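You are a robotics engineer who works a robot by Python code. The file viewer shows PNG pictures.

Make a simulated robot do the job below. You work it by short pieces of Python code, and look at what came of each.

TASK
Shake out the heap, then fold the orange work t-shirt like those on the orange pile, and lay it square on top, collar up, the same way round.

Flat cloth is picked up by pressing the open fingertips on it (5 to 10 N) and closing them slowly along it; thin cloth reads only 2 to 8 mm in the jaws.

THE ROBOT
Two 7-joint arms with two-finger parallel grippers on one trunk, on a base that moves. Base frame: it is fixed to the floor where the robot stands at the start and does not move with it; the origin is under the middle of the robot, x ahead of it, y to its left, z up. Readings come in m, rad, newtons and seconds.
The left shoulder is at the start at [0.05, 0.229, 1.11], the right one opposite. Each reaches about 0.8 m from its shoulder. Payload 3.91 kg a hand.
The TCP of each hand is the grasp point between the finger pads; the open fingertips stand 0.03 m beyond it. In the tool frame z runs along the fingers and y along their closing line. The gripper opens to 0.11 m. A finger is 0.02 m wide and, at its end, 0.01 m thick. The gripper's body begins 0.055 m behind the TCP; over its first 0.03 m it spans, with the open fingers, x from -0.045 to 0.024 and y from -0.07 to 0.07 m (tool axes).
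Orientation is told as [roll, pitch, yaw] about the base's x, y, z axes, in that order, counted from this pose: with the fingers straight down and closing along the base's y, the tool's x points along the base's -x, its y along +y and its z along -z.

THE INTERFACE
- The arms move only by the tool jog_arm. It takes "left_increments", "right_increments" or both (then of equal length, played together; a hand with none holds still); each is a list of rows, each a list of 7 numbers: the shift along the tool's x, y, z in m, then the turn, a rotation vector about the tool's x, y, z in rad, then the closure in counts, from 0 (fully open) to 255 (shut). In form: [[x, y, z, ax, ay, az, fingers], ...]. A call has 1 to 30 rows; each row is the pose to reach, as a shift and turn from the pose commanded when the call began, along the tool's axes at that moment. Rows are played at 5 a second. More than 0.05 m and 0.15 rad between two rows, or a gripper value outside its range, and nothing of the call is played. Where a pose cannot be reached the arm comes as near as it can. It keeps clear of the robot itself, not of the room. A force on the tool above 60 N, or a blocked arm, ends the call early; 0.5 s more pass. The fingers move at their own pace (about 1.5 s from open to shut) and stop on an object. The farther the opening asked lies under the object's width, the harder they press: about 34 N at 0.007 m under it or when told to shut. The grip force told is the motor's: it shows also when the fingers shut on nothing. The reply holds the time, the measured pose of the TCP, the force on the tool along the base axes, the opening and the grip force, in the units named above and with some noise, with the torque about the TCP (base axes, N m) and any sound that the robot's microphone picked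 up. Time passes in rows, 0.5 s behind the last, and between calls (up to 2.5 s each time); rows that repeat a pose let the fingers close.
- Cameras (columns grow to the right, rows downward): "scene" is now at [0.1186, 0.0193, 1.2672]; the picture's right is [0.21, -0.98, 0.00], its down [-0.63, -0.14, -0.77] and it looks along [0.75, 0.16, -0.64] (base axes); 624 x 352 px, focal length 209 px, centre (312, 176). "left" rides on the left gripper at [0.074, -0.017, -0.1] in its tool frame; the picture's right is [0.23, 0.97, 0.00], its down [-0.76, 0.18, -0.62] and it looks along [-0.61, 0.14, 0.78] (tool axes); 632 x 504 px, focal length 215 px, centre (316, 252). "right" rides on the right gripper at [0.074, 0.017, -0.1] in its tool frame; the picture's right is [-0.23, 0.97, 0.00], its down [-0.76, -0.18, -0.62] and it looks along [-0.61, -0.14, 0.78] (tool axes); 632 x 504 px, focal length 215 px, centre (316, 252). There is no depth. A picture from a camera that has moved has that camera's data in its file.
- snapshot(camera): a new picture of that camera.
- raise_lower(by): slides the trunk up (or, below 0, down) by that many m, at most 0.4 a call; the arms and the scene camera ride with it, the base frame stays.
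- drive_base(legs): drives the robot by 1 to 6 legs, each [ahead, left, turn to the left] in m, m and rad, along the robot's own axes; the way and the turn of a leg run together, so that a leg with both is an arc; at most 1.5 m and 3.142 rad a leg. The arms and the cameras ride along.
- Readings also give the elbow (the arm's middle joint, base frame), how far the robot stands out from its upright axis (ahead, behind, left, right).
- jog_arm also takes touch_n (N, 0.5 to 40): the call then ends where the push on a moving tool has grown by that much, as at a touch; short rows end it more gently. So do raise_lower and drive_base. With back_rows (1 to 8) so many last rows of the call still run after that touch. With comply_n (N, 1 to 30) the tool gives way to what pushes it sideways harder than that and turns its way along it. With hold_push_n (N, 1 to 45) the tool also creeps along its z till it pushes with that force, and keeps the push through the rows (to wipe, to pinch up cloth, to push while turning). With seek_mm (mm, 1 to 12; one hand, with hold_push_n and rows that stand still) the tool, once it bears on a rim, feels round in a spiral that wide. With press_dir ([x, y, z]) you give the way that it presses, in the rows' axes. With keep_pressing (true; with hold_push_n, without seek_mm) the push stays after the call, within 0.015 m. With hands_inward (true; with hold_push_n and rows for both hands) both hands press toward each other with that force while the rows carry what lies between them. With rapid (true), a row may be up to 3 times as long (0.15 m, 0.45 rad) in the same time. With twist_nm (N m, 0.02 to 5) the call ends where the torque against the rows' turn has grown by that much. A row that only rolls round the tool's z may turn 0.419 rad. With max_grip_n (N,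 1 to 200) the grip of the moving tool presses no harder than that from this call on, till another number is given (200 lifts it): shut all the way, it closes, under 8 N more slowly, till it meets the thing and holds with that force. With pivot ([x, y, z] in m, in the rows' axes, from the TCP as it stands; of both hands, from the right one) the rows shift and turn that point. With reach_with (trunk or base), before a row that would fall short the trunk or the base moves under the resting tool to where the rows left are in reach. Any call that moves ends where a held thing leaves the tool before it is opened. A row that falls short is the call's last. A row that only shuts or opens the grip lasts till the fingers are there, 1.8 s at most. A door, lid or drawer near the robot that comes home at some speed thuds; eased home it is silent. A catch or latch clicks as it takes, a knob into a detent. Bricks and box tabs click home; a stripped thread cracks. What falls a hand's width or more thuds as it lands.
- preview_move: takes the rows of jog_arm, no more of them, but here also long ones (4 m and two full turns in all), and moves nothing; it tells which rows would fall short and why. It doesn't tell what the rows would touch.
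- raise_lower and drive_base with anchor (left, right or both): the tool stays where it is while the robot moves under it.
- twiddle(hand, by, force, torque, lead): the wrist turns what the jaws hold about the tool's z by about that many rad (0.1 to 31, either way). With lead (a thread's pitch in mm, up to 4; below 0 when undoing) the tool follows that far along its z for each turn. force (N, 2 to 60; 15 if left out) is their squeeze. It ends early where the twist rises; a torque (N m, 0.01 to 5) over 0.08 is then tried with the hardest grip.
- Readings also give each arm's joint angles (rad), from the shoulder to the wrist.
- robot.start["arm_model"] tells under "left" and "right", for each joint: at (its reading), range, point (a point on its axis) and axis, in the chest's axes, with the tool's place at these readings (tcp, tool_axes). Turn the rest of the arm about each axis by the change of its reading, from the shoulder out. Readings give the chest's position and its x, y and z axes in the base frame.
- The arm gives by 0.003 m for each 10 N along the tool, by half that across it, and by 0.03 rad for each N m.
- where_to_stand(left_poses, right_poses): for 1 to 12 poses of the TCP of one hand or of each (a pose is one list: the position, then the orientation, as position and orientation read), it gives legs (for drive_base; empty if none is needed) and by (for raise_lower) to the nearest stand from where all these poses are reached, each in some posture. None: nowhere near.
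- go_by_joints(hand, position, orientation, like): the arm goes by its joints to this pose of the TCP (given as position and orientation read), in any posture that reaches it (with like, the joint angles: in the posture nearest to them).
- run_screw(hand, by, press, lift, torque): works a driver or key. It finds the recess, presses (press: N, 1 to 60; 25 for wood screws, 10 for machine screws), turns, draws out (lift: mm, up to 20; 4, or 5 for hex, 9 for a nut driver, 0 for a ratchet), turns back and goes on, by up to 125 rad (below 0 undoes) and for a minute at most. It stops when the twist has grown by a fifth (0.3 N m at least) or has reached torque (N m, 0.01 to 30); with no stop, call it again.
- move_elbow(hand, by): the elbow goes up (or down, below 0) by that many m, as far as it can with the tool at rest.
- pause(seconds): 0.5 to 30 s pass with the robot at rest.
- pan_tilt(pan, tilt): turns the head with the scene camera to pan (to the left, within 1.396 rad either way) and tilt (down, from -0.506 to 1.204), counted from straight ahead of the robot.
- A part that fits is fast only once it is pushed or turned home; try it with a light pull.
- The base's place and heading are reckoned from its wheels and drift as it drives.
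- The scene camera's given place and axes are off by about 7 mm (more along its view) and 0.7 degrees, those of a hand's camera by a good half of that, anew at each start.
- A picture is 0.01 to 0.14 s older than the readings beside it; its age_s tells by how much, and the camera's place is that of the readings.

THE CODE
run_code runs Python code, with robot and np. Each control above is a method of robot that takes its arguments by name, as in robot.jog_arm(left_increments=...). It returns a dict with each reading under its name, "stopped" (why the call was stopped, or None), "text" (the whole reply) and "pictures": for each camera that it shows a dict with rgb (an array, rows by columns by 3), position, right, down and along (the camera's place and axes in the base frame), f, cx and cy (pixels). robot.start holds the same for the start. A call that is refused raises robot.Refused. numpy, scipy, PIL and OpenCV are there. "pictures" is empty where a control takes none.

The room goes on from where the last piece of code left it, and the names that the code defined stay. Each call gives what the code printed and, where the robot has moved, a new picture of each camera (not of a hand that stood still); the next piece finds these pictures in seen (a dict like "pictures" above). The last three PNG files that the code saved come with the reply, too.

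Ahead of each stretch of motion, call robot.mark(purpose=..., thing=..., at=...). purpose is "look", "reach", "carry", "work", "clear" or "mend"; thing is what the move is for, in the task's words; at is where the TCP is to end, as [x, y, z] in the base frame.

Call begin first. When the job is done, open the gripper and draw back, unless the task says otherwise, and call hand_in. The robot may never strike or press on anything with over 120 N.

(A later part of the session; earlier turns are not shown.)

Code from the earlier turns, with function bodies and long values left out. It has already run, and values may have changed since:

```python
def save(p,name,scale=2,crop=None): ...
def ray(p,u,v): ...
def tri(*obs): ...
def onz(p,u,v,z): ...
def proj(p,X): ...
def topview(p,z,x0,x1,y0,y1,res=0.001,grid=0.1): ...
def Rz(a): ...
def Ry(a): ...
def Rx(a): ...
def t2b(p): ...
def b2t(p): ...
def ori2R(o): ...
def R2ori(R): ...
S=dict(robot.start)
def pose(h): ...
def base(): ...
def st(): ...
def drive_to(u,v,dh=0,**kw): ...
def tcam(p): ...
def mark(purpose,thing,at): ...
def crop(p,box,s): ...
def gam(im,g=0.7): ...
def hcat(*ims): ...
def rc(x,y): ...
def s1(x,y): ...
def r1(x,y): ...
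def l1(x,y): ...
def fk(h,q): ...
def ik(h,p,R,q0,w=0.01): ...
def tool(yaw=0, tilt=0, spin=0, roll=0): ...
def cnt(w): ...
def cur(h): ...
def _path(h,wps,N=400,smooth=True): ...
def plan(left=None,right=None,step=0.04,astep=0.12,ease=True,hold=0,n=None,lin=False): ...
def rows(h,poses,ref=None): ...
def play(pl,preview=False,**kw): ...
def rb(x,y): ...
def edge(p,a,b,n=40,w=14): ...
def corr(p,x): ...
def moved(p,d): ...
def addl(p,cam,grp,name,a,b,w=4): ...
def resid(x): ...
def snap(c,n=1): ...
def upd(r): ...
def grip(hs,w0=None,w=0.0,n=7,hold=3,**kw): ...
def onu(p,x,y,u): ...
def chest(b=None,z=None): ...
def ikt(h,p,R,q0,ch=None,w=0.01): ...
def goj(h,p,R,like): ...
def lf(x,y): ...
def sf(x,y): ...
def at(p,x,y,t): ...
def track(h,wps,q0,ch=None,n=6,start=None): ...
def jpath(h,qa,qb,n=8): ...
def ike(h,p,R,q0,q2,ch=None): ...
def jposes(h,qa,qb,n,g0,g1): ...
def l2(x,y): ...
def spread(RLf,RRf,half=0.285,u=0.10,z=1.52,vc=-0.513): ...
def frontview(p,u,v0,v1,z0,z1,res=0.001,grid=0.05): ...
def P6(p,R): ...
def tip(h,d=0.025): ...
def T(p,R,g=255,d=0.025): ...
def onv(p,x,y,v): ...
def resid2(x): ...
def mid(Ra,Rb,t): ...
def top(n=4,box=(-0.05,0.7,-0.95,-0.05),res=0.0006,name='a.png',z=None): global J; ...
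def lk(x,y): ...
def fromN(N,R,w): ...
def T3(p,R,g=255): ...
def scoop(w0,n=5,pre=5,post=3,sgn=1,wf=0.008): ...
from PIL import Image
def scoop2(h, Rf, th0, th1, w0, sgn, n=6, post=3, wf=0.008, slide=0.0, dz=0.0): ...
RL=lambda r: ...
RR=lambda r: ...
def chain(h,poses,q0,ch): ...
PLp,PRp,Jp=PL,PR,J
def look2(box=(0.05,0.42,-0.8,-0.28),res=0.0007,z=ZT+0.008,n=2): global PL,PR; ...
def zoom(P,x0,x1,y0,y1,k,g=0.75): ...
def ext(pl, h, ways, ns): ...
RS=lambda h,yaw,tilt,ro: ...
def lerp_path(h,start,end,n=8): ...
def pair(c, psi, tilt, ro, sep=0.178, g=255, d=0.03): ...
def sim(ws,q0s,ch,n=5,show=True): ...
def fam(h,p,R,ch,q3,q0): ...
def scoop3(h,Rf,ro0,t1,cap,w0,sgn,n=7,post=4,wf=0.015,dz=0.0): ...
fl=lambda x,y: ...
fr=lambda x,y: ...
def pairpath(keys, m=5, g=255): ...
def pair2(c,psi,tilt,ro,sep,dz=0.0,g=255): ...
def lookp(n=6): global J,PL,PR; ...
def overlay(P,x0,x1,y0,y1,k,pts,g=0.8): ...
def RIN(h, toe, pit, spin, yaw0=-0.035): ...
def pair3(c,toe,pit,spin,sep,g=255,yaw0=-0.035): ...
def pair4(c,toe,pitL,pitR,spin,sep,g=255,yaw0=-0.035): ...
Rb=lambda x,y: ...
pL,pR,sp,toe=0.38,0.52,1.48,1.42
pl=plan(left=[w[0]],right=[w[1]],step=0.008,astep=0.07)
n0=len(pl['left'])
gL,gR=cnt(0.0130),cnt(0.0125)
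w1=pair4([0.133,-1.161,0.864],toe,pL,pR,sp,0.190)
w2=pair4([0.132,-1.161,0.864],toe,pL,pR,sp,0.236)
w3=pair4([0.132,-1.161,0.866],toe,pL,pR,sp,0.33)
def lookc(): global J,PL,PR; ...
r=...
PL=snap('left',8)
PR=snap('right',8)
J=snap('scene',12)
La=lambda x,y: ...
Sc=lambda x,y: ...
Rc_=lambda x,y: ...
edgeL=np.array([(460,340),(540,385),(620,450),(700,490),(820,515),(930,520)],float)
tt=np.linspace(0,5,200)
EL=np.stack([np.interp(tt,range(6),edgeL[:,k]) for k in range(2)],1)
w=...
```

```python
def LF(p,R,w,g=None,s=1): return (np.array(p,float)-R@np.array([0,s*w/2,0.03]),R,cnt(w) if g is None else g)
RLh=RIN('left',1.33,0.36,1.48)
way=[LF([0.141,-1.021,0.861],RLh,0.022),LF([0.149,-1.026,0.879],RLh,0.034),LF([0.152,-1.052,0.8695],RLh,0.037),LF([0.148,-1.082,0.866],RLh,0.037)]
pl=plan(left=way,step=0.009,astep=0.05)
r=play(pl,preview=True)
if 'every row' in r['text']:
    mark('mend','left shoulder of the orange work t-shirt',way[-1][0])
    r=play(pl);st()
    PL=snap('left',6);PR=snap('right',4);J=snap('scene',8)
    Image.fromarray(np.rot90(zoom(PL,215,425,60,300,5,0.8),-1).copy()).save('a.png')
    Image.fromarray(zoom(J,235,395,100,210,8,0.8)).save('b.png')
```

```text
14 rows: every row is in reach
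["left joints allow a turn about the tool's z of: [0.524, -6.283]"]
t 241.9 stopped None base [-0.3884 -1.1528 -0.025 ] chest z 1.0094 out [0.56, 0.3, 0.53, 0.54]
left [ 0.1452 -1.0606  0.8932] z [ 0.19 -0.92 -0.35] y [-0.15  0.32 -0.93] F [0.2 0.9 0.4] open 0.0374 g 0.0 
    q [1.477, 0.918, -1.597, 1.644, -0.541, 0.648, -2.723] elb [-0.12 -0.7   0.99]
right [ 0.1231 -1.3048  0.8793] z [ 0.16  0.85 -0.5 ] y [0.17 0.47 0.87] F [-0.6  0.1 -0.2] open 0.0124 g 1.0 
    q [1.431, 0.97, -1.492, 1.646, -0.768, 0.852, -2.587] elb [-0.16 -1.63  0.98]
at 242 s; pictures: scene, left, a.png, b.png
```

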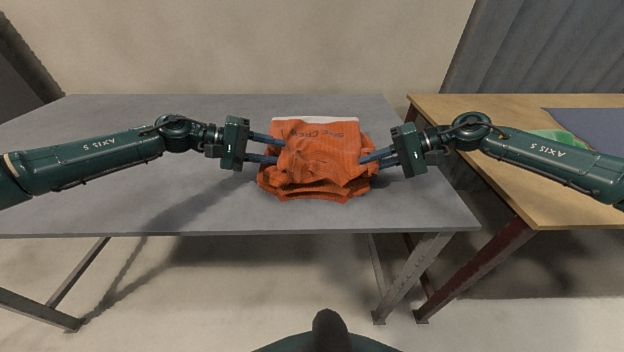

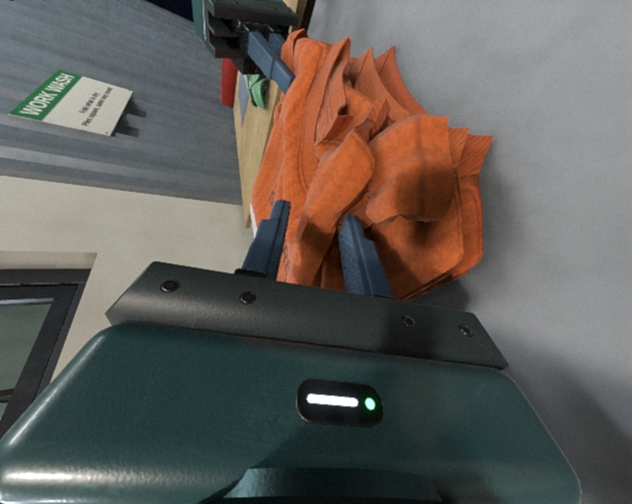

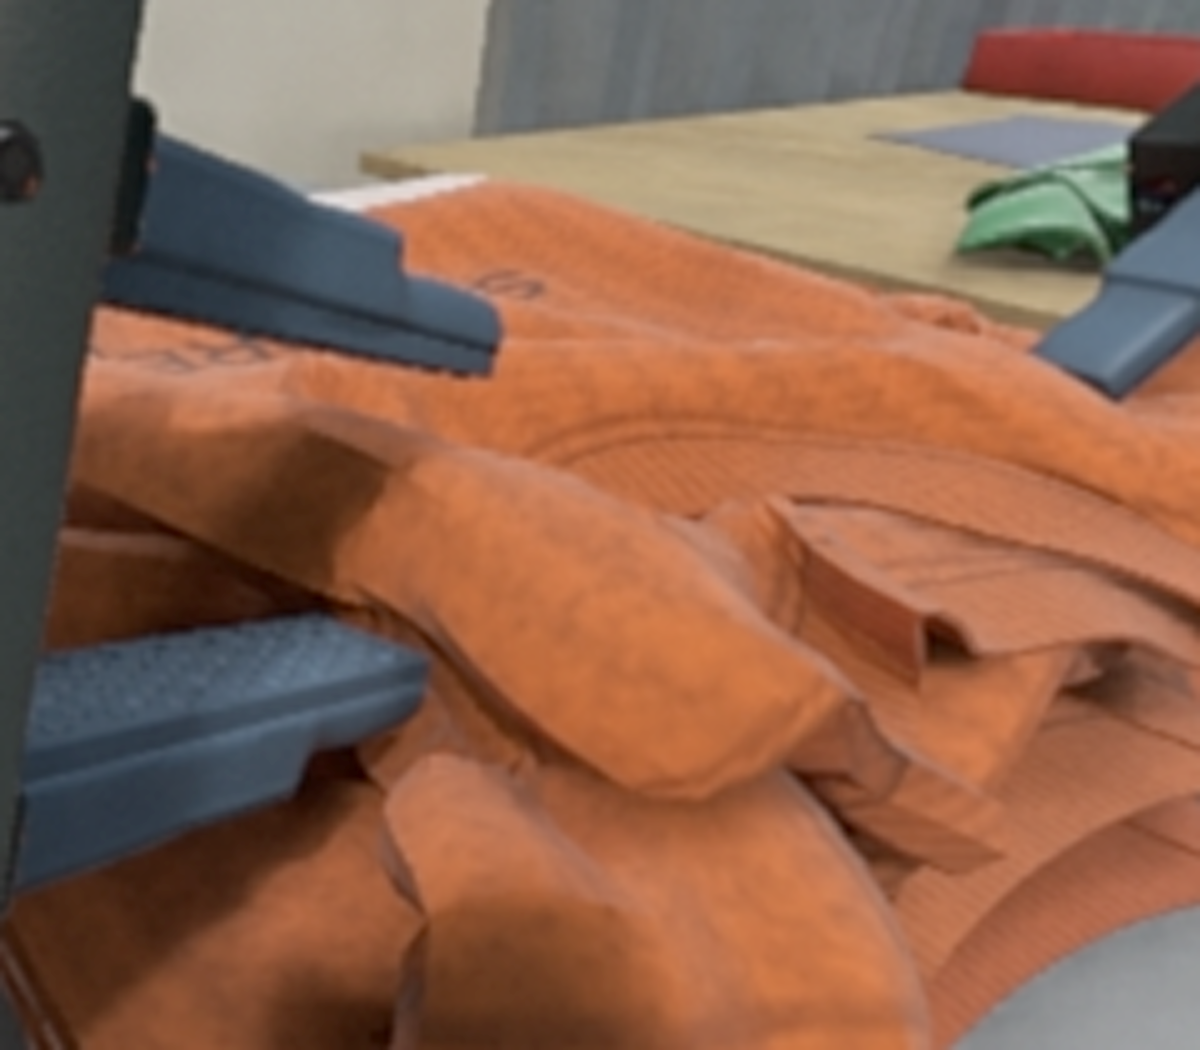

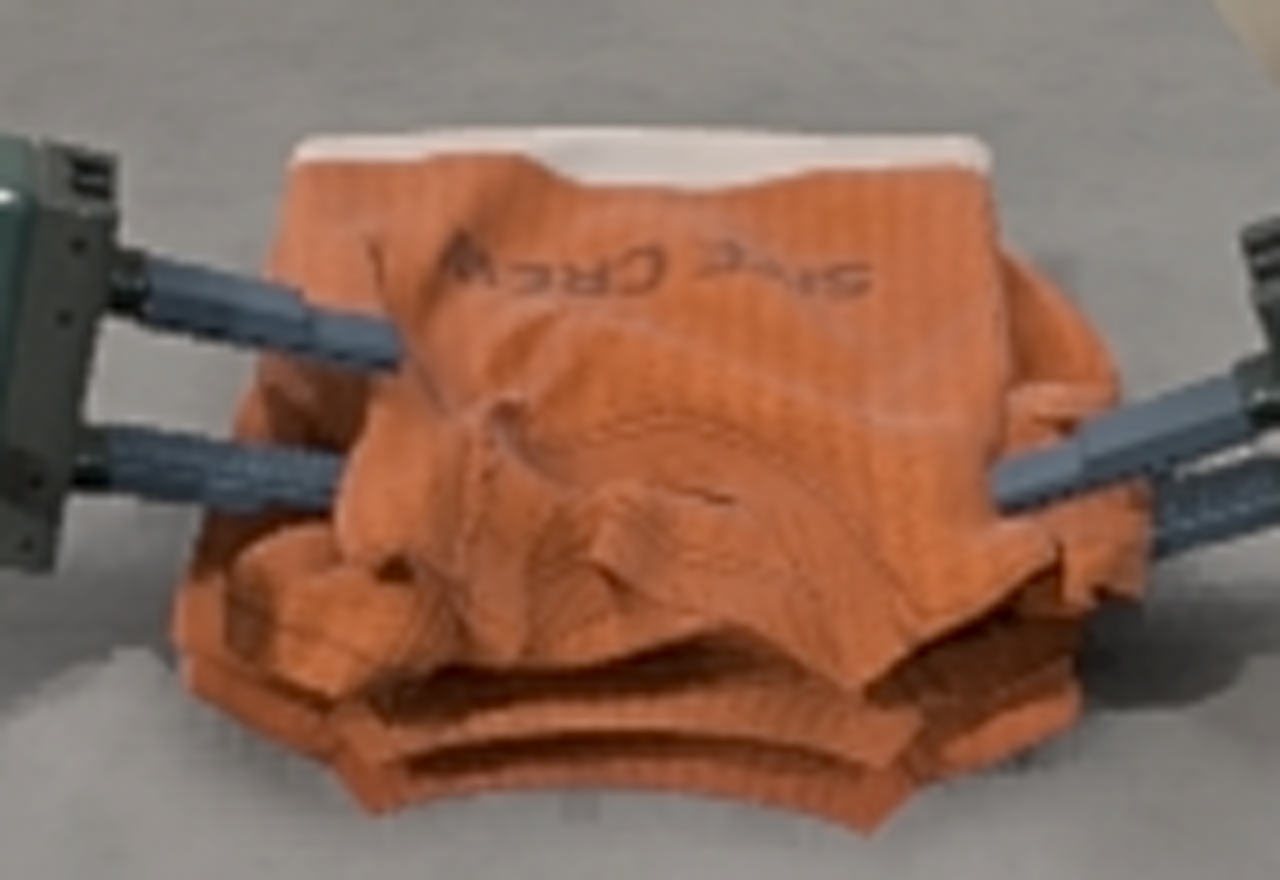

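```python
RLs=RIN('left',1.36,0.88,1.5)
c0=[0.143,-1.085,0.865]
pl=plan(left=[LF(c0,RLs,0.041)],step=0.009,astep=0.09)
ext(pl,'left',[LF(c0,RLs,0.041),LF(c0,RLs,0.012),LF(c0,RLs,0.005,255.),LF(c0,RLs,0.005,255.)],[1,4,1,3])
r=play(pl,preview=True)
if 'every row' in r['text']:
    mark('mend','left shoulder of the orange work t-shirt',pl['left'][-1][0])
    r=play(pl);st()
    PL=snap('left',6);J=snap('scene',8)
    Image.fromarray(np.rot90(zoom(PL,215,425,60,300,5,0.8),-1).copy()).save('a.png')
    Image.fromarray(zoom(J,235,395,100,210,8,0.8)).save('b.png')
```

```text
17 rows: every row is in reach
["left joints allow a turn about the tool's z of: [0.873, -5.76]"]
t 245.4 stopped None base [-0.3884 -1.1528 -0.025 ] chest z 1.0085 out [0.56, 0.3, 0.49, 0.54]
left [ 0.1402 -1.0682  0.8898] z [ 0.11 -0.63 -0.77] y [-0.21  0.74 -0.63] F [0.2 0.  0.7] open 0.0041 g 33.8 
    q [1.89, 0.724, -1.939, 1.607, -0.878, 0.855, -2.25] elb [-0.09 -0.74  1.08]
right [ 0.123  -1.3049  0.8793] z [ 0.16  0.85 -0.5 ] y [0.17 0.47 0.87] F [-0.5  0.2 -0.4] open 0.0124 g 0.4 
    q [1.433, 0.97, -1.492, 1.646, -0.768, 0.852, -2.585] elb [-0.16 -1.63  0.98]
at 245 s; pictures: scene, left, a.png, b.png
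```

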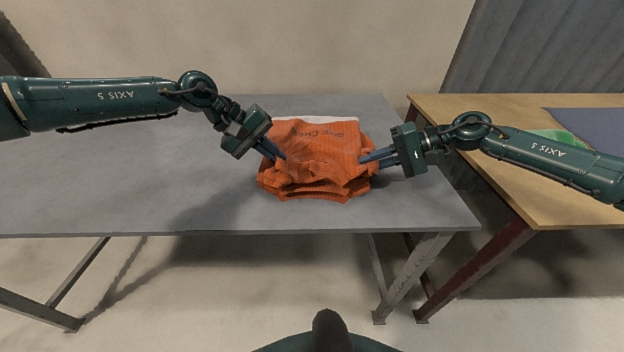

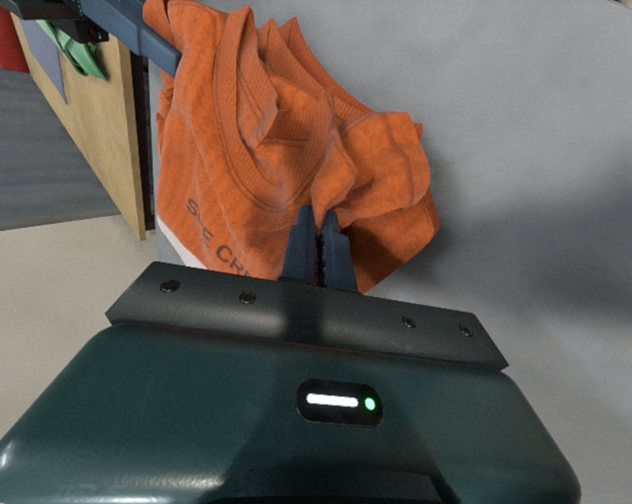

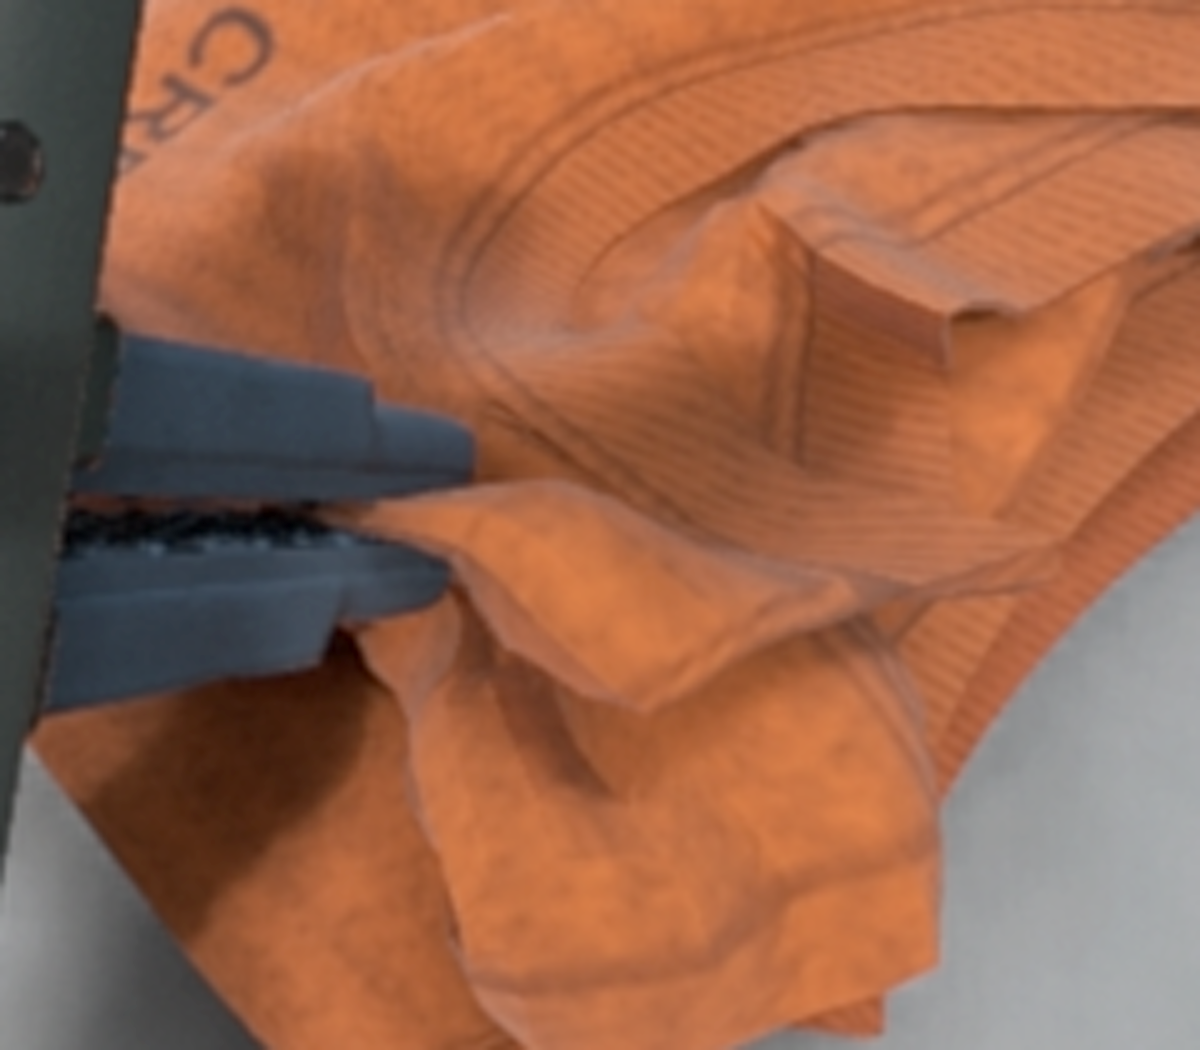

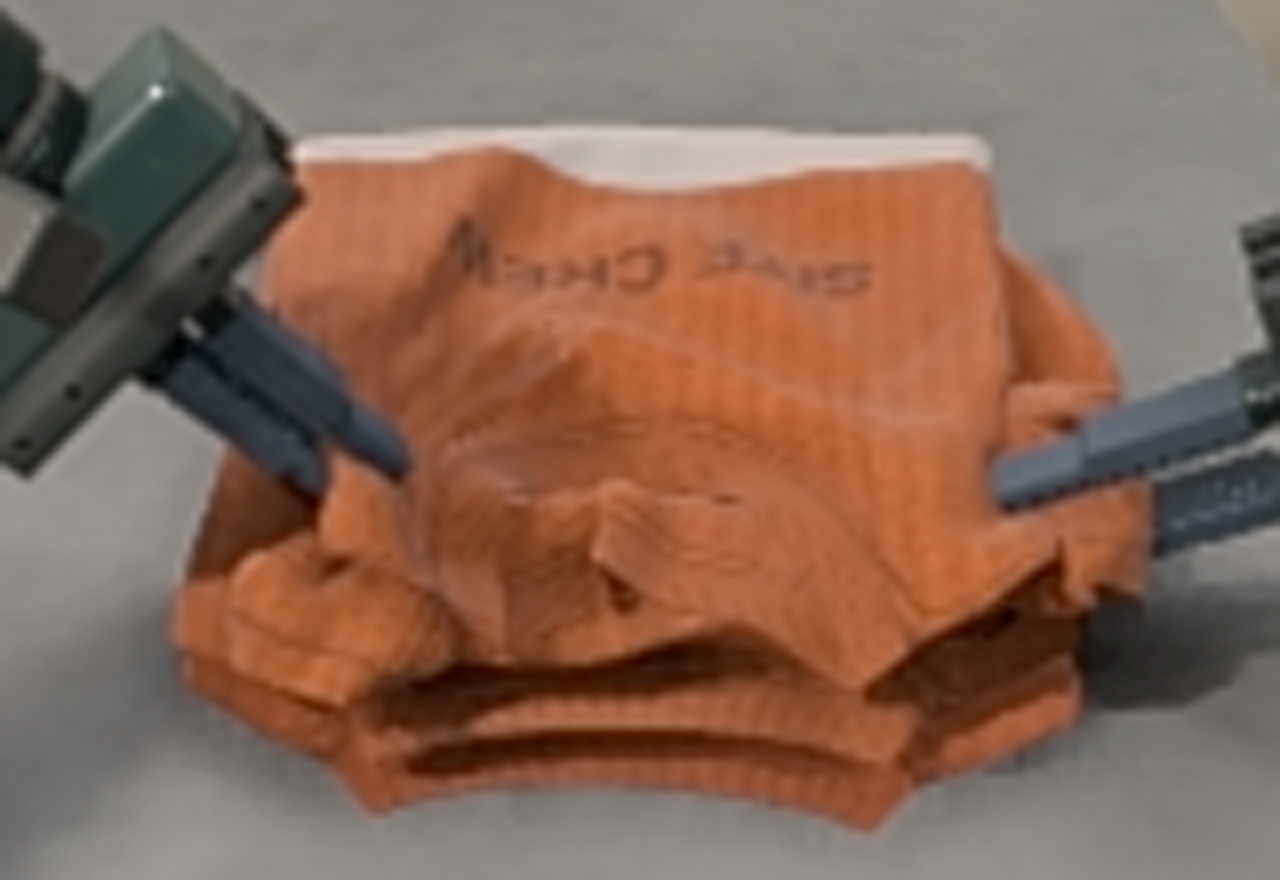

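```python
box=(0.03,0.30,-1.36,-0.98)
a=topview(PL,0.868,*box,0.0006,0.05);c=topview(J,0.868,*box,0.0006,0.05)
d=topview(PLp,0.836,box[0],box[1],box[2]+0.012,box[3]+0.012,0.0006,0.05)
Image.fromarray(np.vstack([np.hstack([gam(a,0.8),gam(c,0.8)]),np.hstack([gam(d,0.8),gam(topview(PR,0.868,*box,0.0006,0.05),0.8)])])).save('a.png')
print(tip('left',0.03),PL['position'])
```

```text
[ 0.1435 -1.087   0.8667] [ 0.0622 -1.0359  0.9823]
at 245 s; pictures: a.png
```

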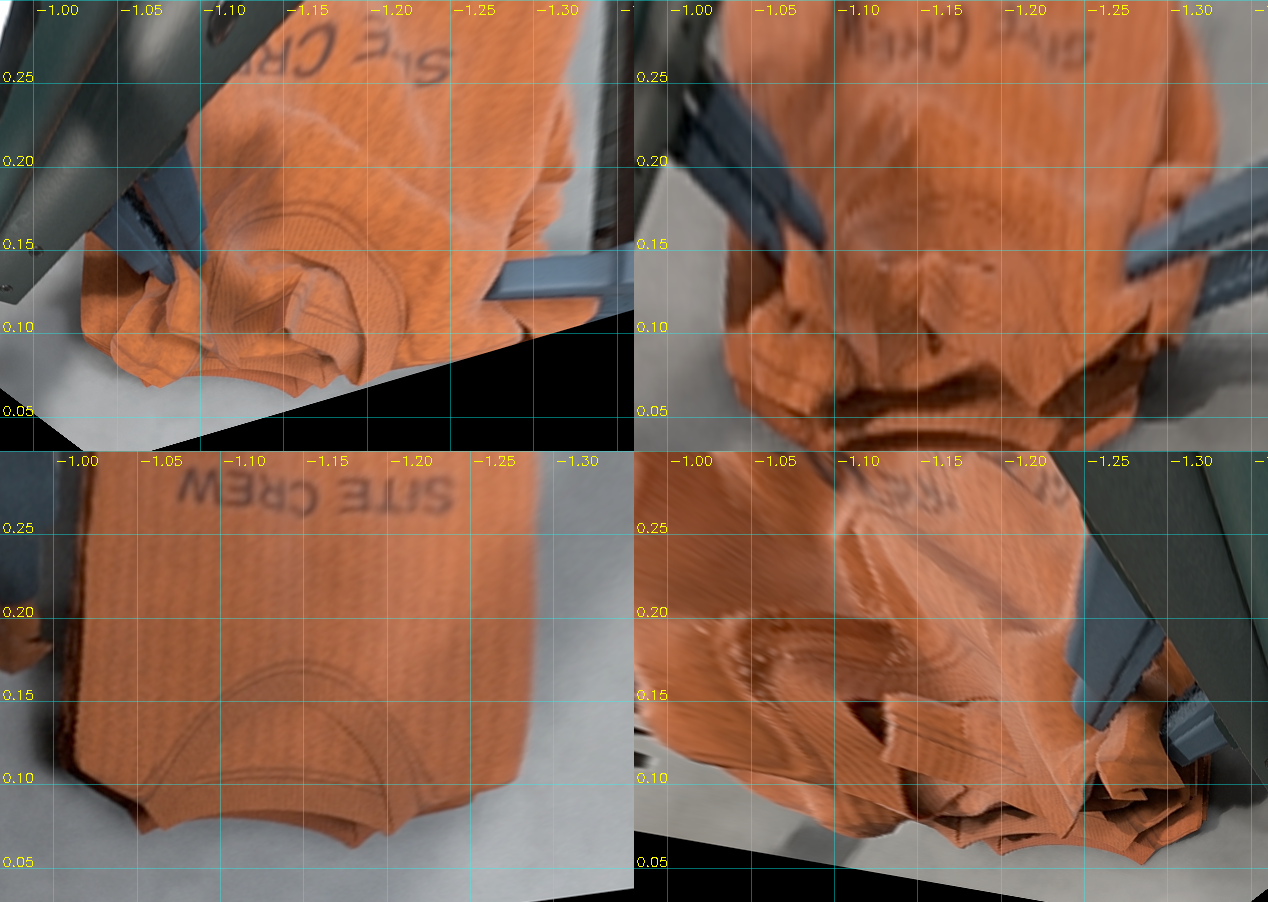

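```python
R1_=RIN('left',1.42,0.55,1.5)
pl=plan(left=[LF([0.139,-1.058,0.863],R1_,0.004,255.)],step=0.005,astep=0.06)
r=play(pl,preview=True)
if 'every row' in r['text']:
    mark('mend','left shoulder of the orange work t-shirt',pl['left'][-1][0])
    r=play(pl);st()
    PL=snap('left',6);J=snap('scene',8)
    Image.fromarray(np.rot90(zoom(PL,195,425,40,300,5,0.8),-1).copy()).save('a.png')
    Image.fromarray(zoom(J,235,395,100,210,8,0.8)).save('b.png')
```

```text
9 rows: every row is in reach
["left joints allow a turn about the tool's z of: [0.349, -6.283]"]
t 247.7 stopped None base [-0.3884 -1.1528 -0.025 ] chest z 1.0085 out [0.56, 0.3, 0.53, 0.54]
left [ 0.1363 -1.0331  0.8802] z [ 0.1  -0.85 -0.52] y [-0.13  0.51 -0.85] F [ 0.4 -0.3  0.3] open 0.0041 g 34.2 
    q [1.607, 0.923, -1.714, 1.604, -0.639, 0.826, -2.677] elb [-0.12 -0.7   1.01]
right [ 0.1231 -1.3049  0.8792] z [ 0.16  0.85 -0.5 ] y [0.17 0.47 0.87] F [-0.5  0.1 -0.4] open 0.0124 g 0.7 
    q [1.433, 0.97, -1.492, 1.646, -0.768, 0.852, -2.585] elb [-0.16 -1.63  0.98]
at 248 s; pictures: scene, left, a.png, b.png
```

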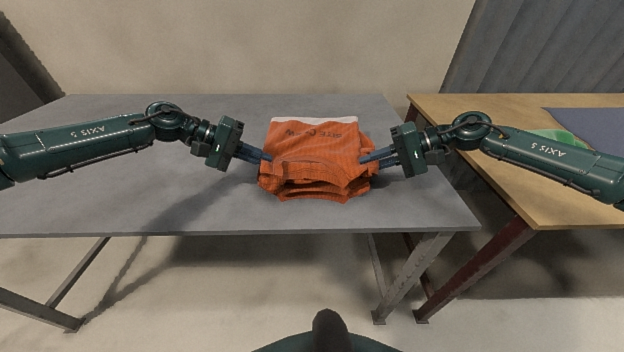

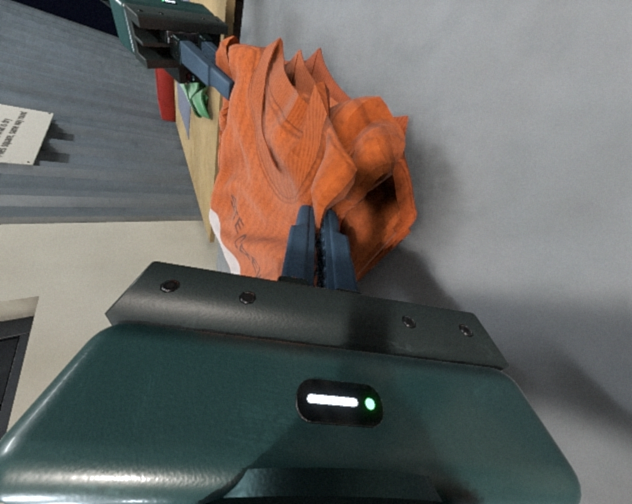

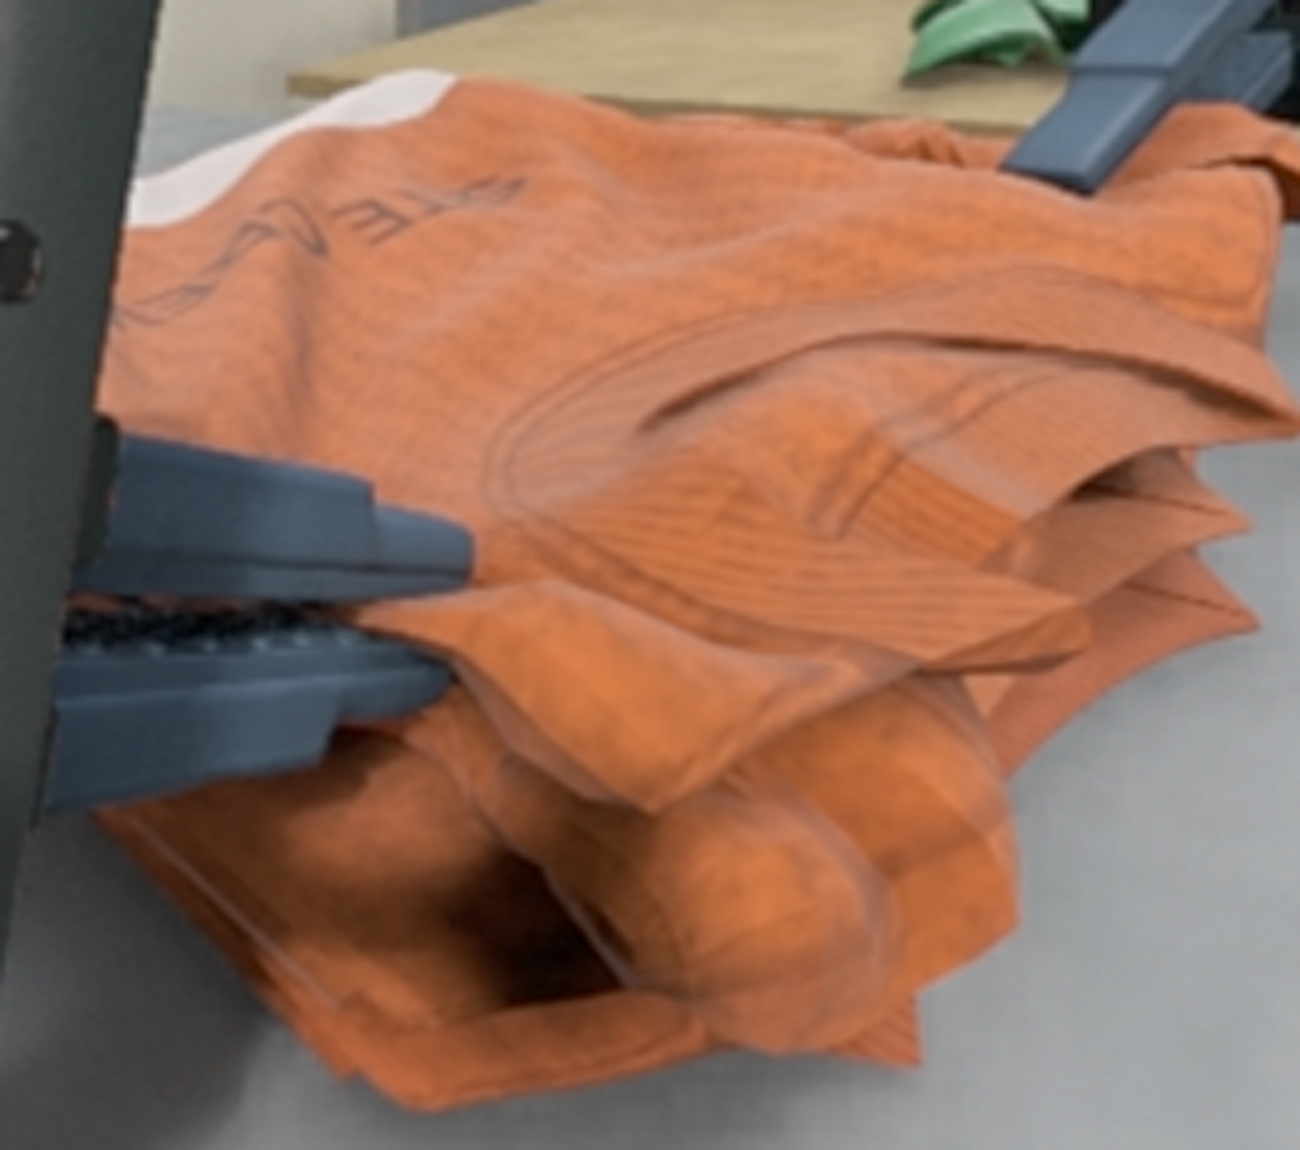

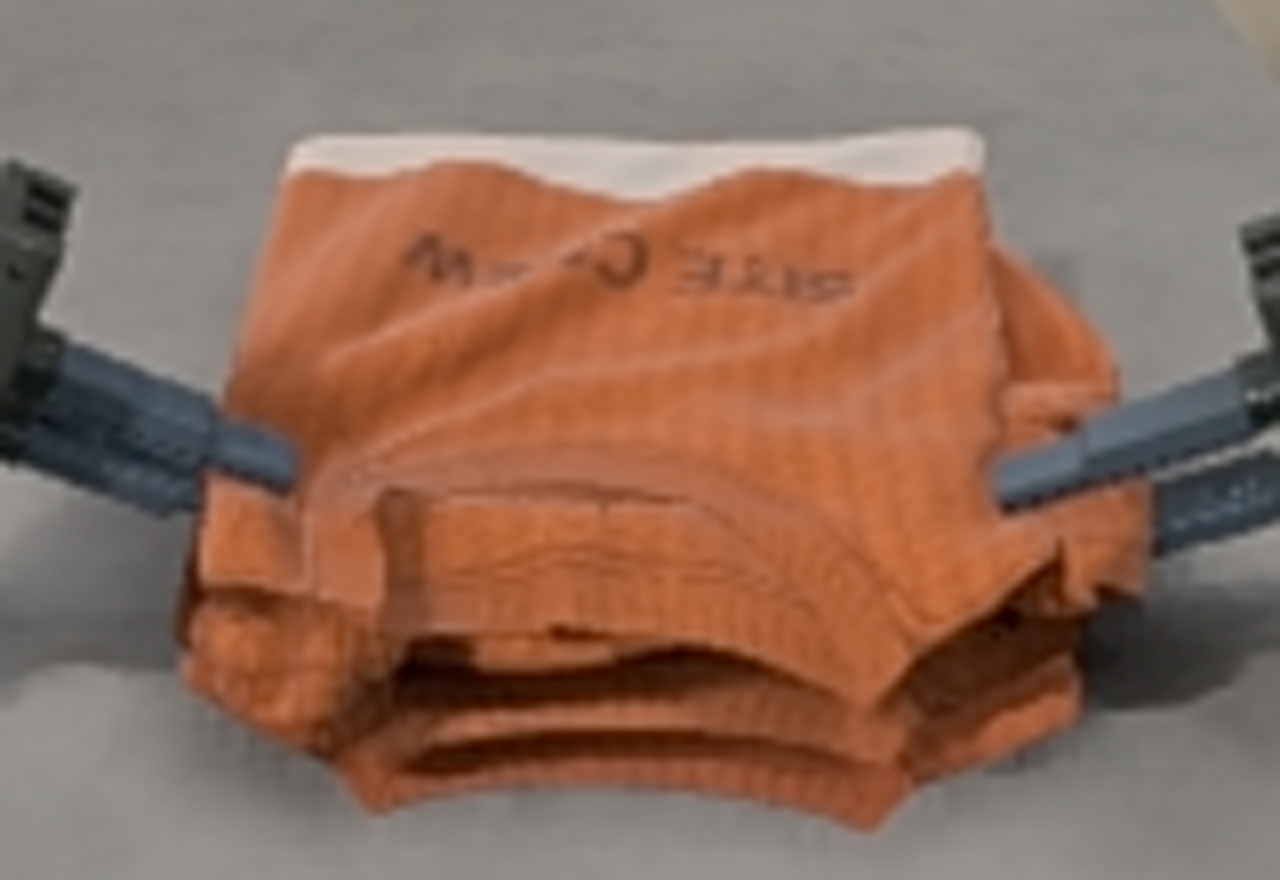

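```python
R2_=RIN('left',1.36,0.45,1.48);R3_=RIN('left',1.22,0.5,1.4)
pR_,RR_=cur('right');cR=pR_+RR_@np.array([0,-0.0124/2,0.03])
pl={'left':[LF([0.139,-1.058,0.863],R1_,0.004,cnt(0.0105))]*3,'right':[LF(cR,RR_,w,s=-1) for w in (0.02,0.028,0.032)]}
ext(pl,'left',[LF([0.139,-1.024,0.862],R2_,0.008,cnt(0.0105)),LF([0.137,-1.005,0.866],R2_,0.025),LF([0.13,-0.97,0.885],R3_,0.05)],[7,3,4])
RR2=RIN('right',1.3,0.58,1.42)
ext(pl,'right',[LF(cR+[0,-0.035,-0.004],RR_,0.034,s=-1),LF(cR+[0,-0.058,0.0],RR_,0.04,s=-1),LF(cR+[-0.003,-0.09,0.025],RR2,0.05,s=-1)],[7,3,4])
r=play(pl,preview=True)
if 'every row' in r['text']:
    mark('clear','orange work t-shirt on the pile',[0.122,-1.165,0.92])
    r=play(pl);st()
    PL=snap('left',5);PR=snap('right',5);J=snap('scene',8)
    Image.fromarray(zoom(J,235,395,100,210,8,0.8)).save('a.png')
    a=np.rot90(zoom(PL,215,480,20,300,3,0.8),-1);b=np.rot90(zoom(PR,175,440,20,300,3,0.8),1)
    Image.fromarray(np.hstack([a,b])).save('b.png')
```

```text
17 rows: every row is in reach
["left joints allow a turn about the tool's z of: [0.524, -5.934]", "right joints allow a turn about the tool's z of: [5.934, -0.698]"]
t 251.8 stopped None base [-0.3884 -1.1528 -0.025 ] chest z 1.0099 out [0.55, 0.3, 0.57, 0.56]
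left [ 0.1299 -0.9555  0.9211] z [ 0.27 -0.83 -0.48] y [-0.31  0.4  -0.86] F [-0.1  0.1  0. ] open 0.0506 g 0.1 
    q [1.689, 1.164, -1.714, 1.714, -0.642, 0.801, -2.484] elb [-0.19 -0.65  1.02]
right [ 0.1248 -1.3843  0.9216] z [ 0.25  0.8  -0.55] y [0.31 0.47 0.82] F [-0.3 -0.6 -0.5] open 0.0506 g 0.2 
    q [1.524, 1.121, -1.457, 1.63, -0.803, 0.99, -2.419] elb [-0.2  -1.66  1.  ]
at 252 s; pictures: scene, right, left, a.png, b.png
```

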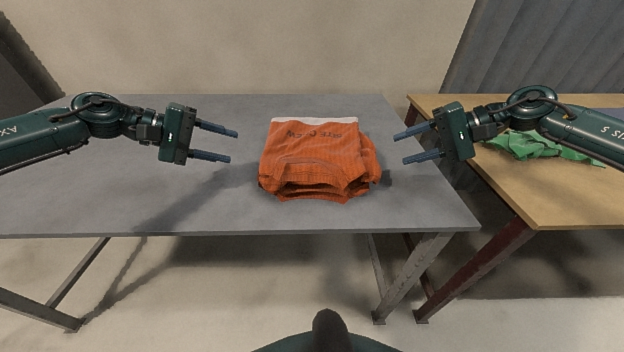

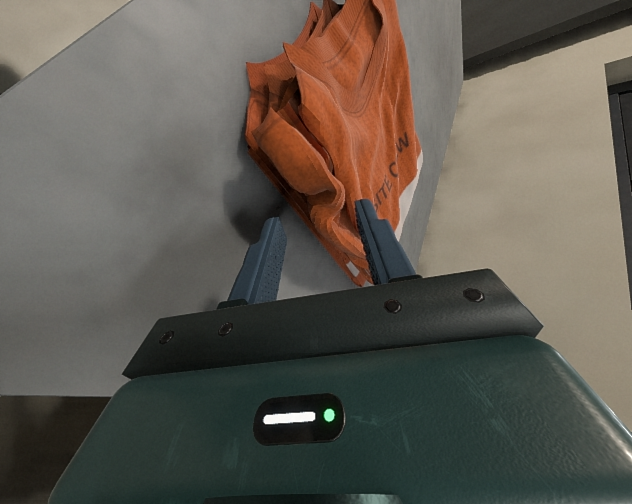

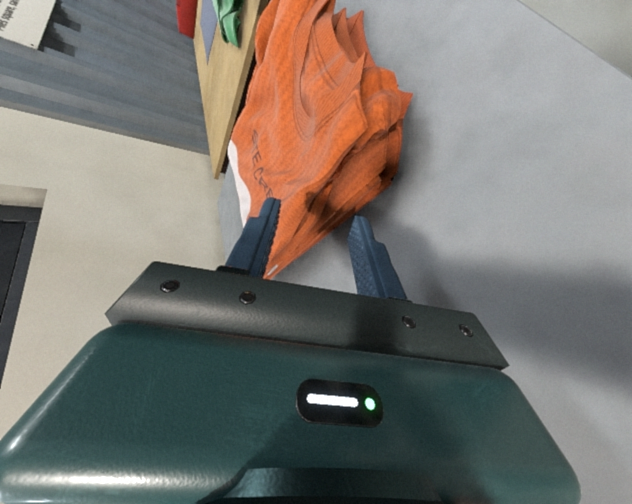

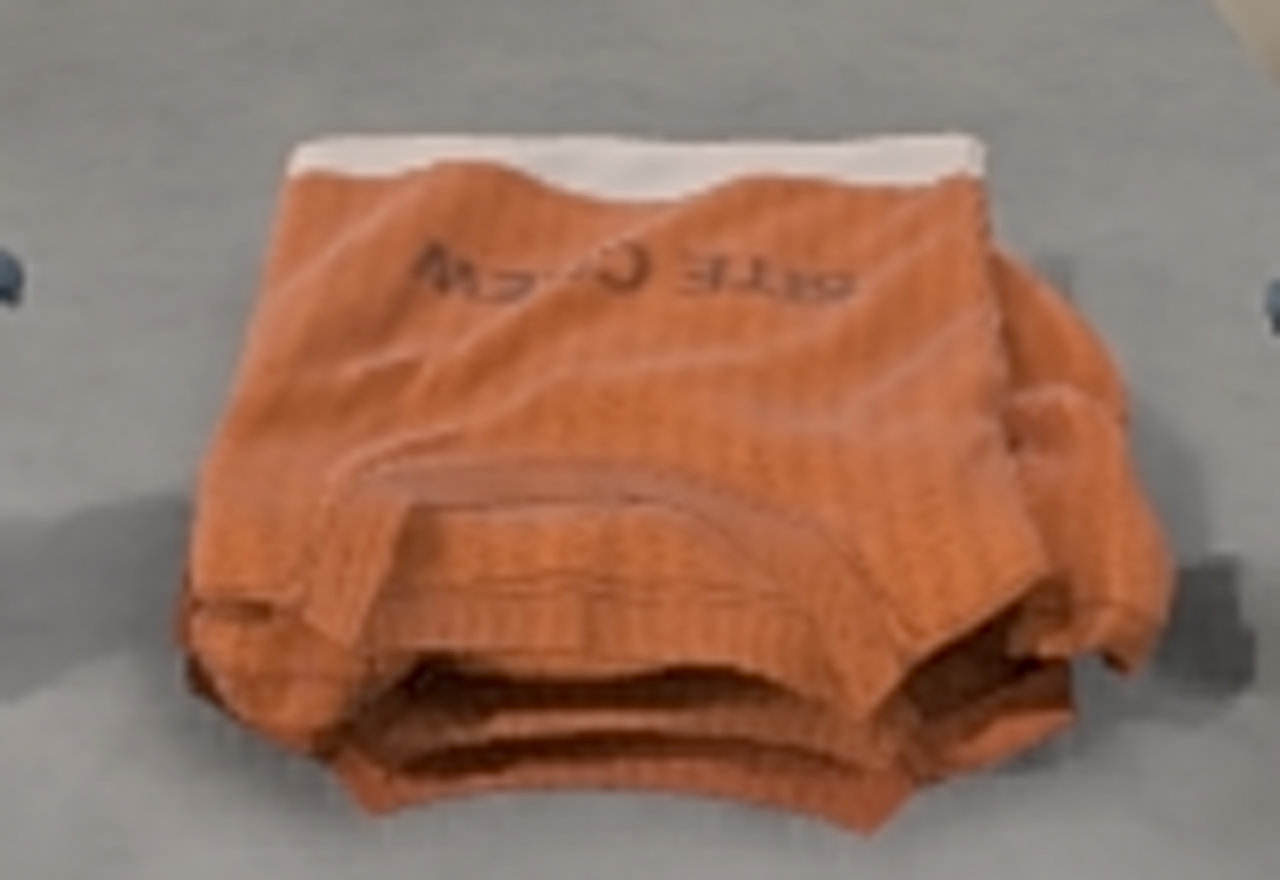

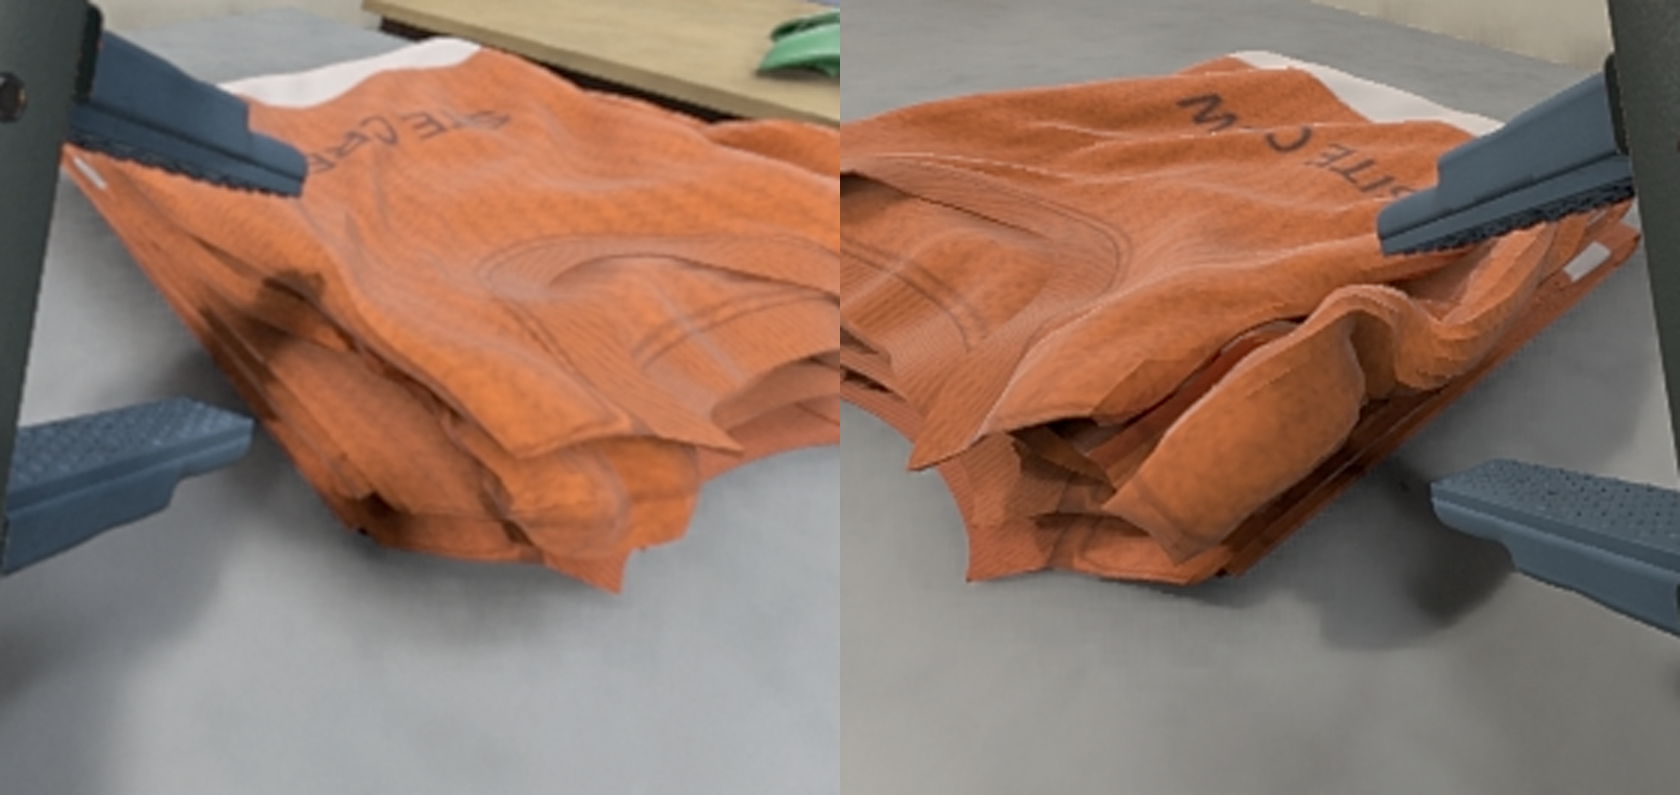

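```python
J=snap('scene',12);PL=snap('left',8);PR=snap('right',8)
Image.fromarray(gam(topview(J,0.862,0.0,0.48,-1.38,-0.96,0.0005,0.05),0.8)).save('a.png')
Image.fromarray(np.rot90(zoom(PR,235,435,30,300,5,0.7),1).copy()).save('b.png')
Image.fromarray(np.rot90(zoom(PL,220,420,30,300,5,0.7),-1).copy()).save('c.png')
print(PL['position'],PR['position'])
```

```text
[ 0.0419 -0.9067  0.9961] [ 0.039  -1.4252  1.0038]
at 252 s; pictures: a.png, b.png, c.png
```

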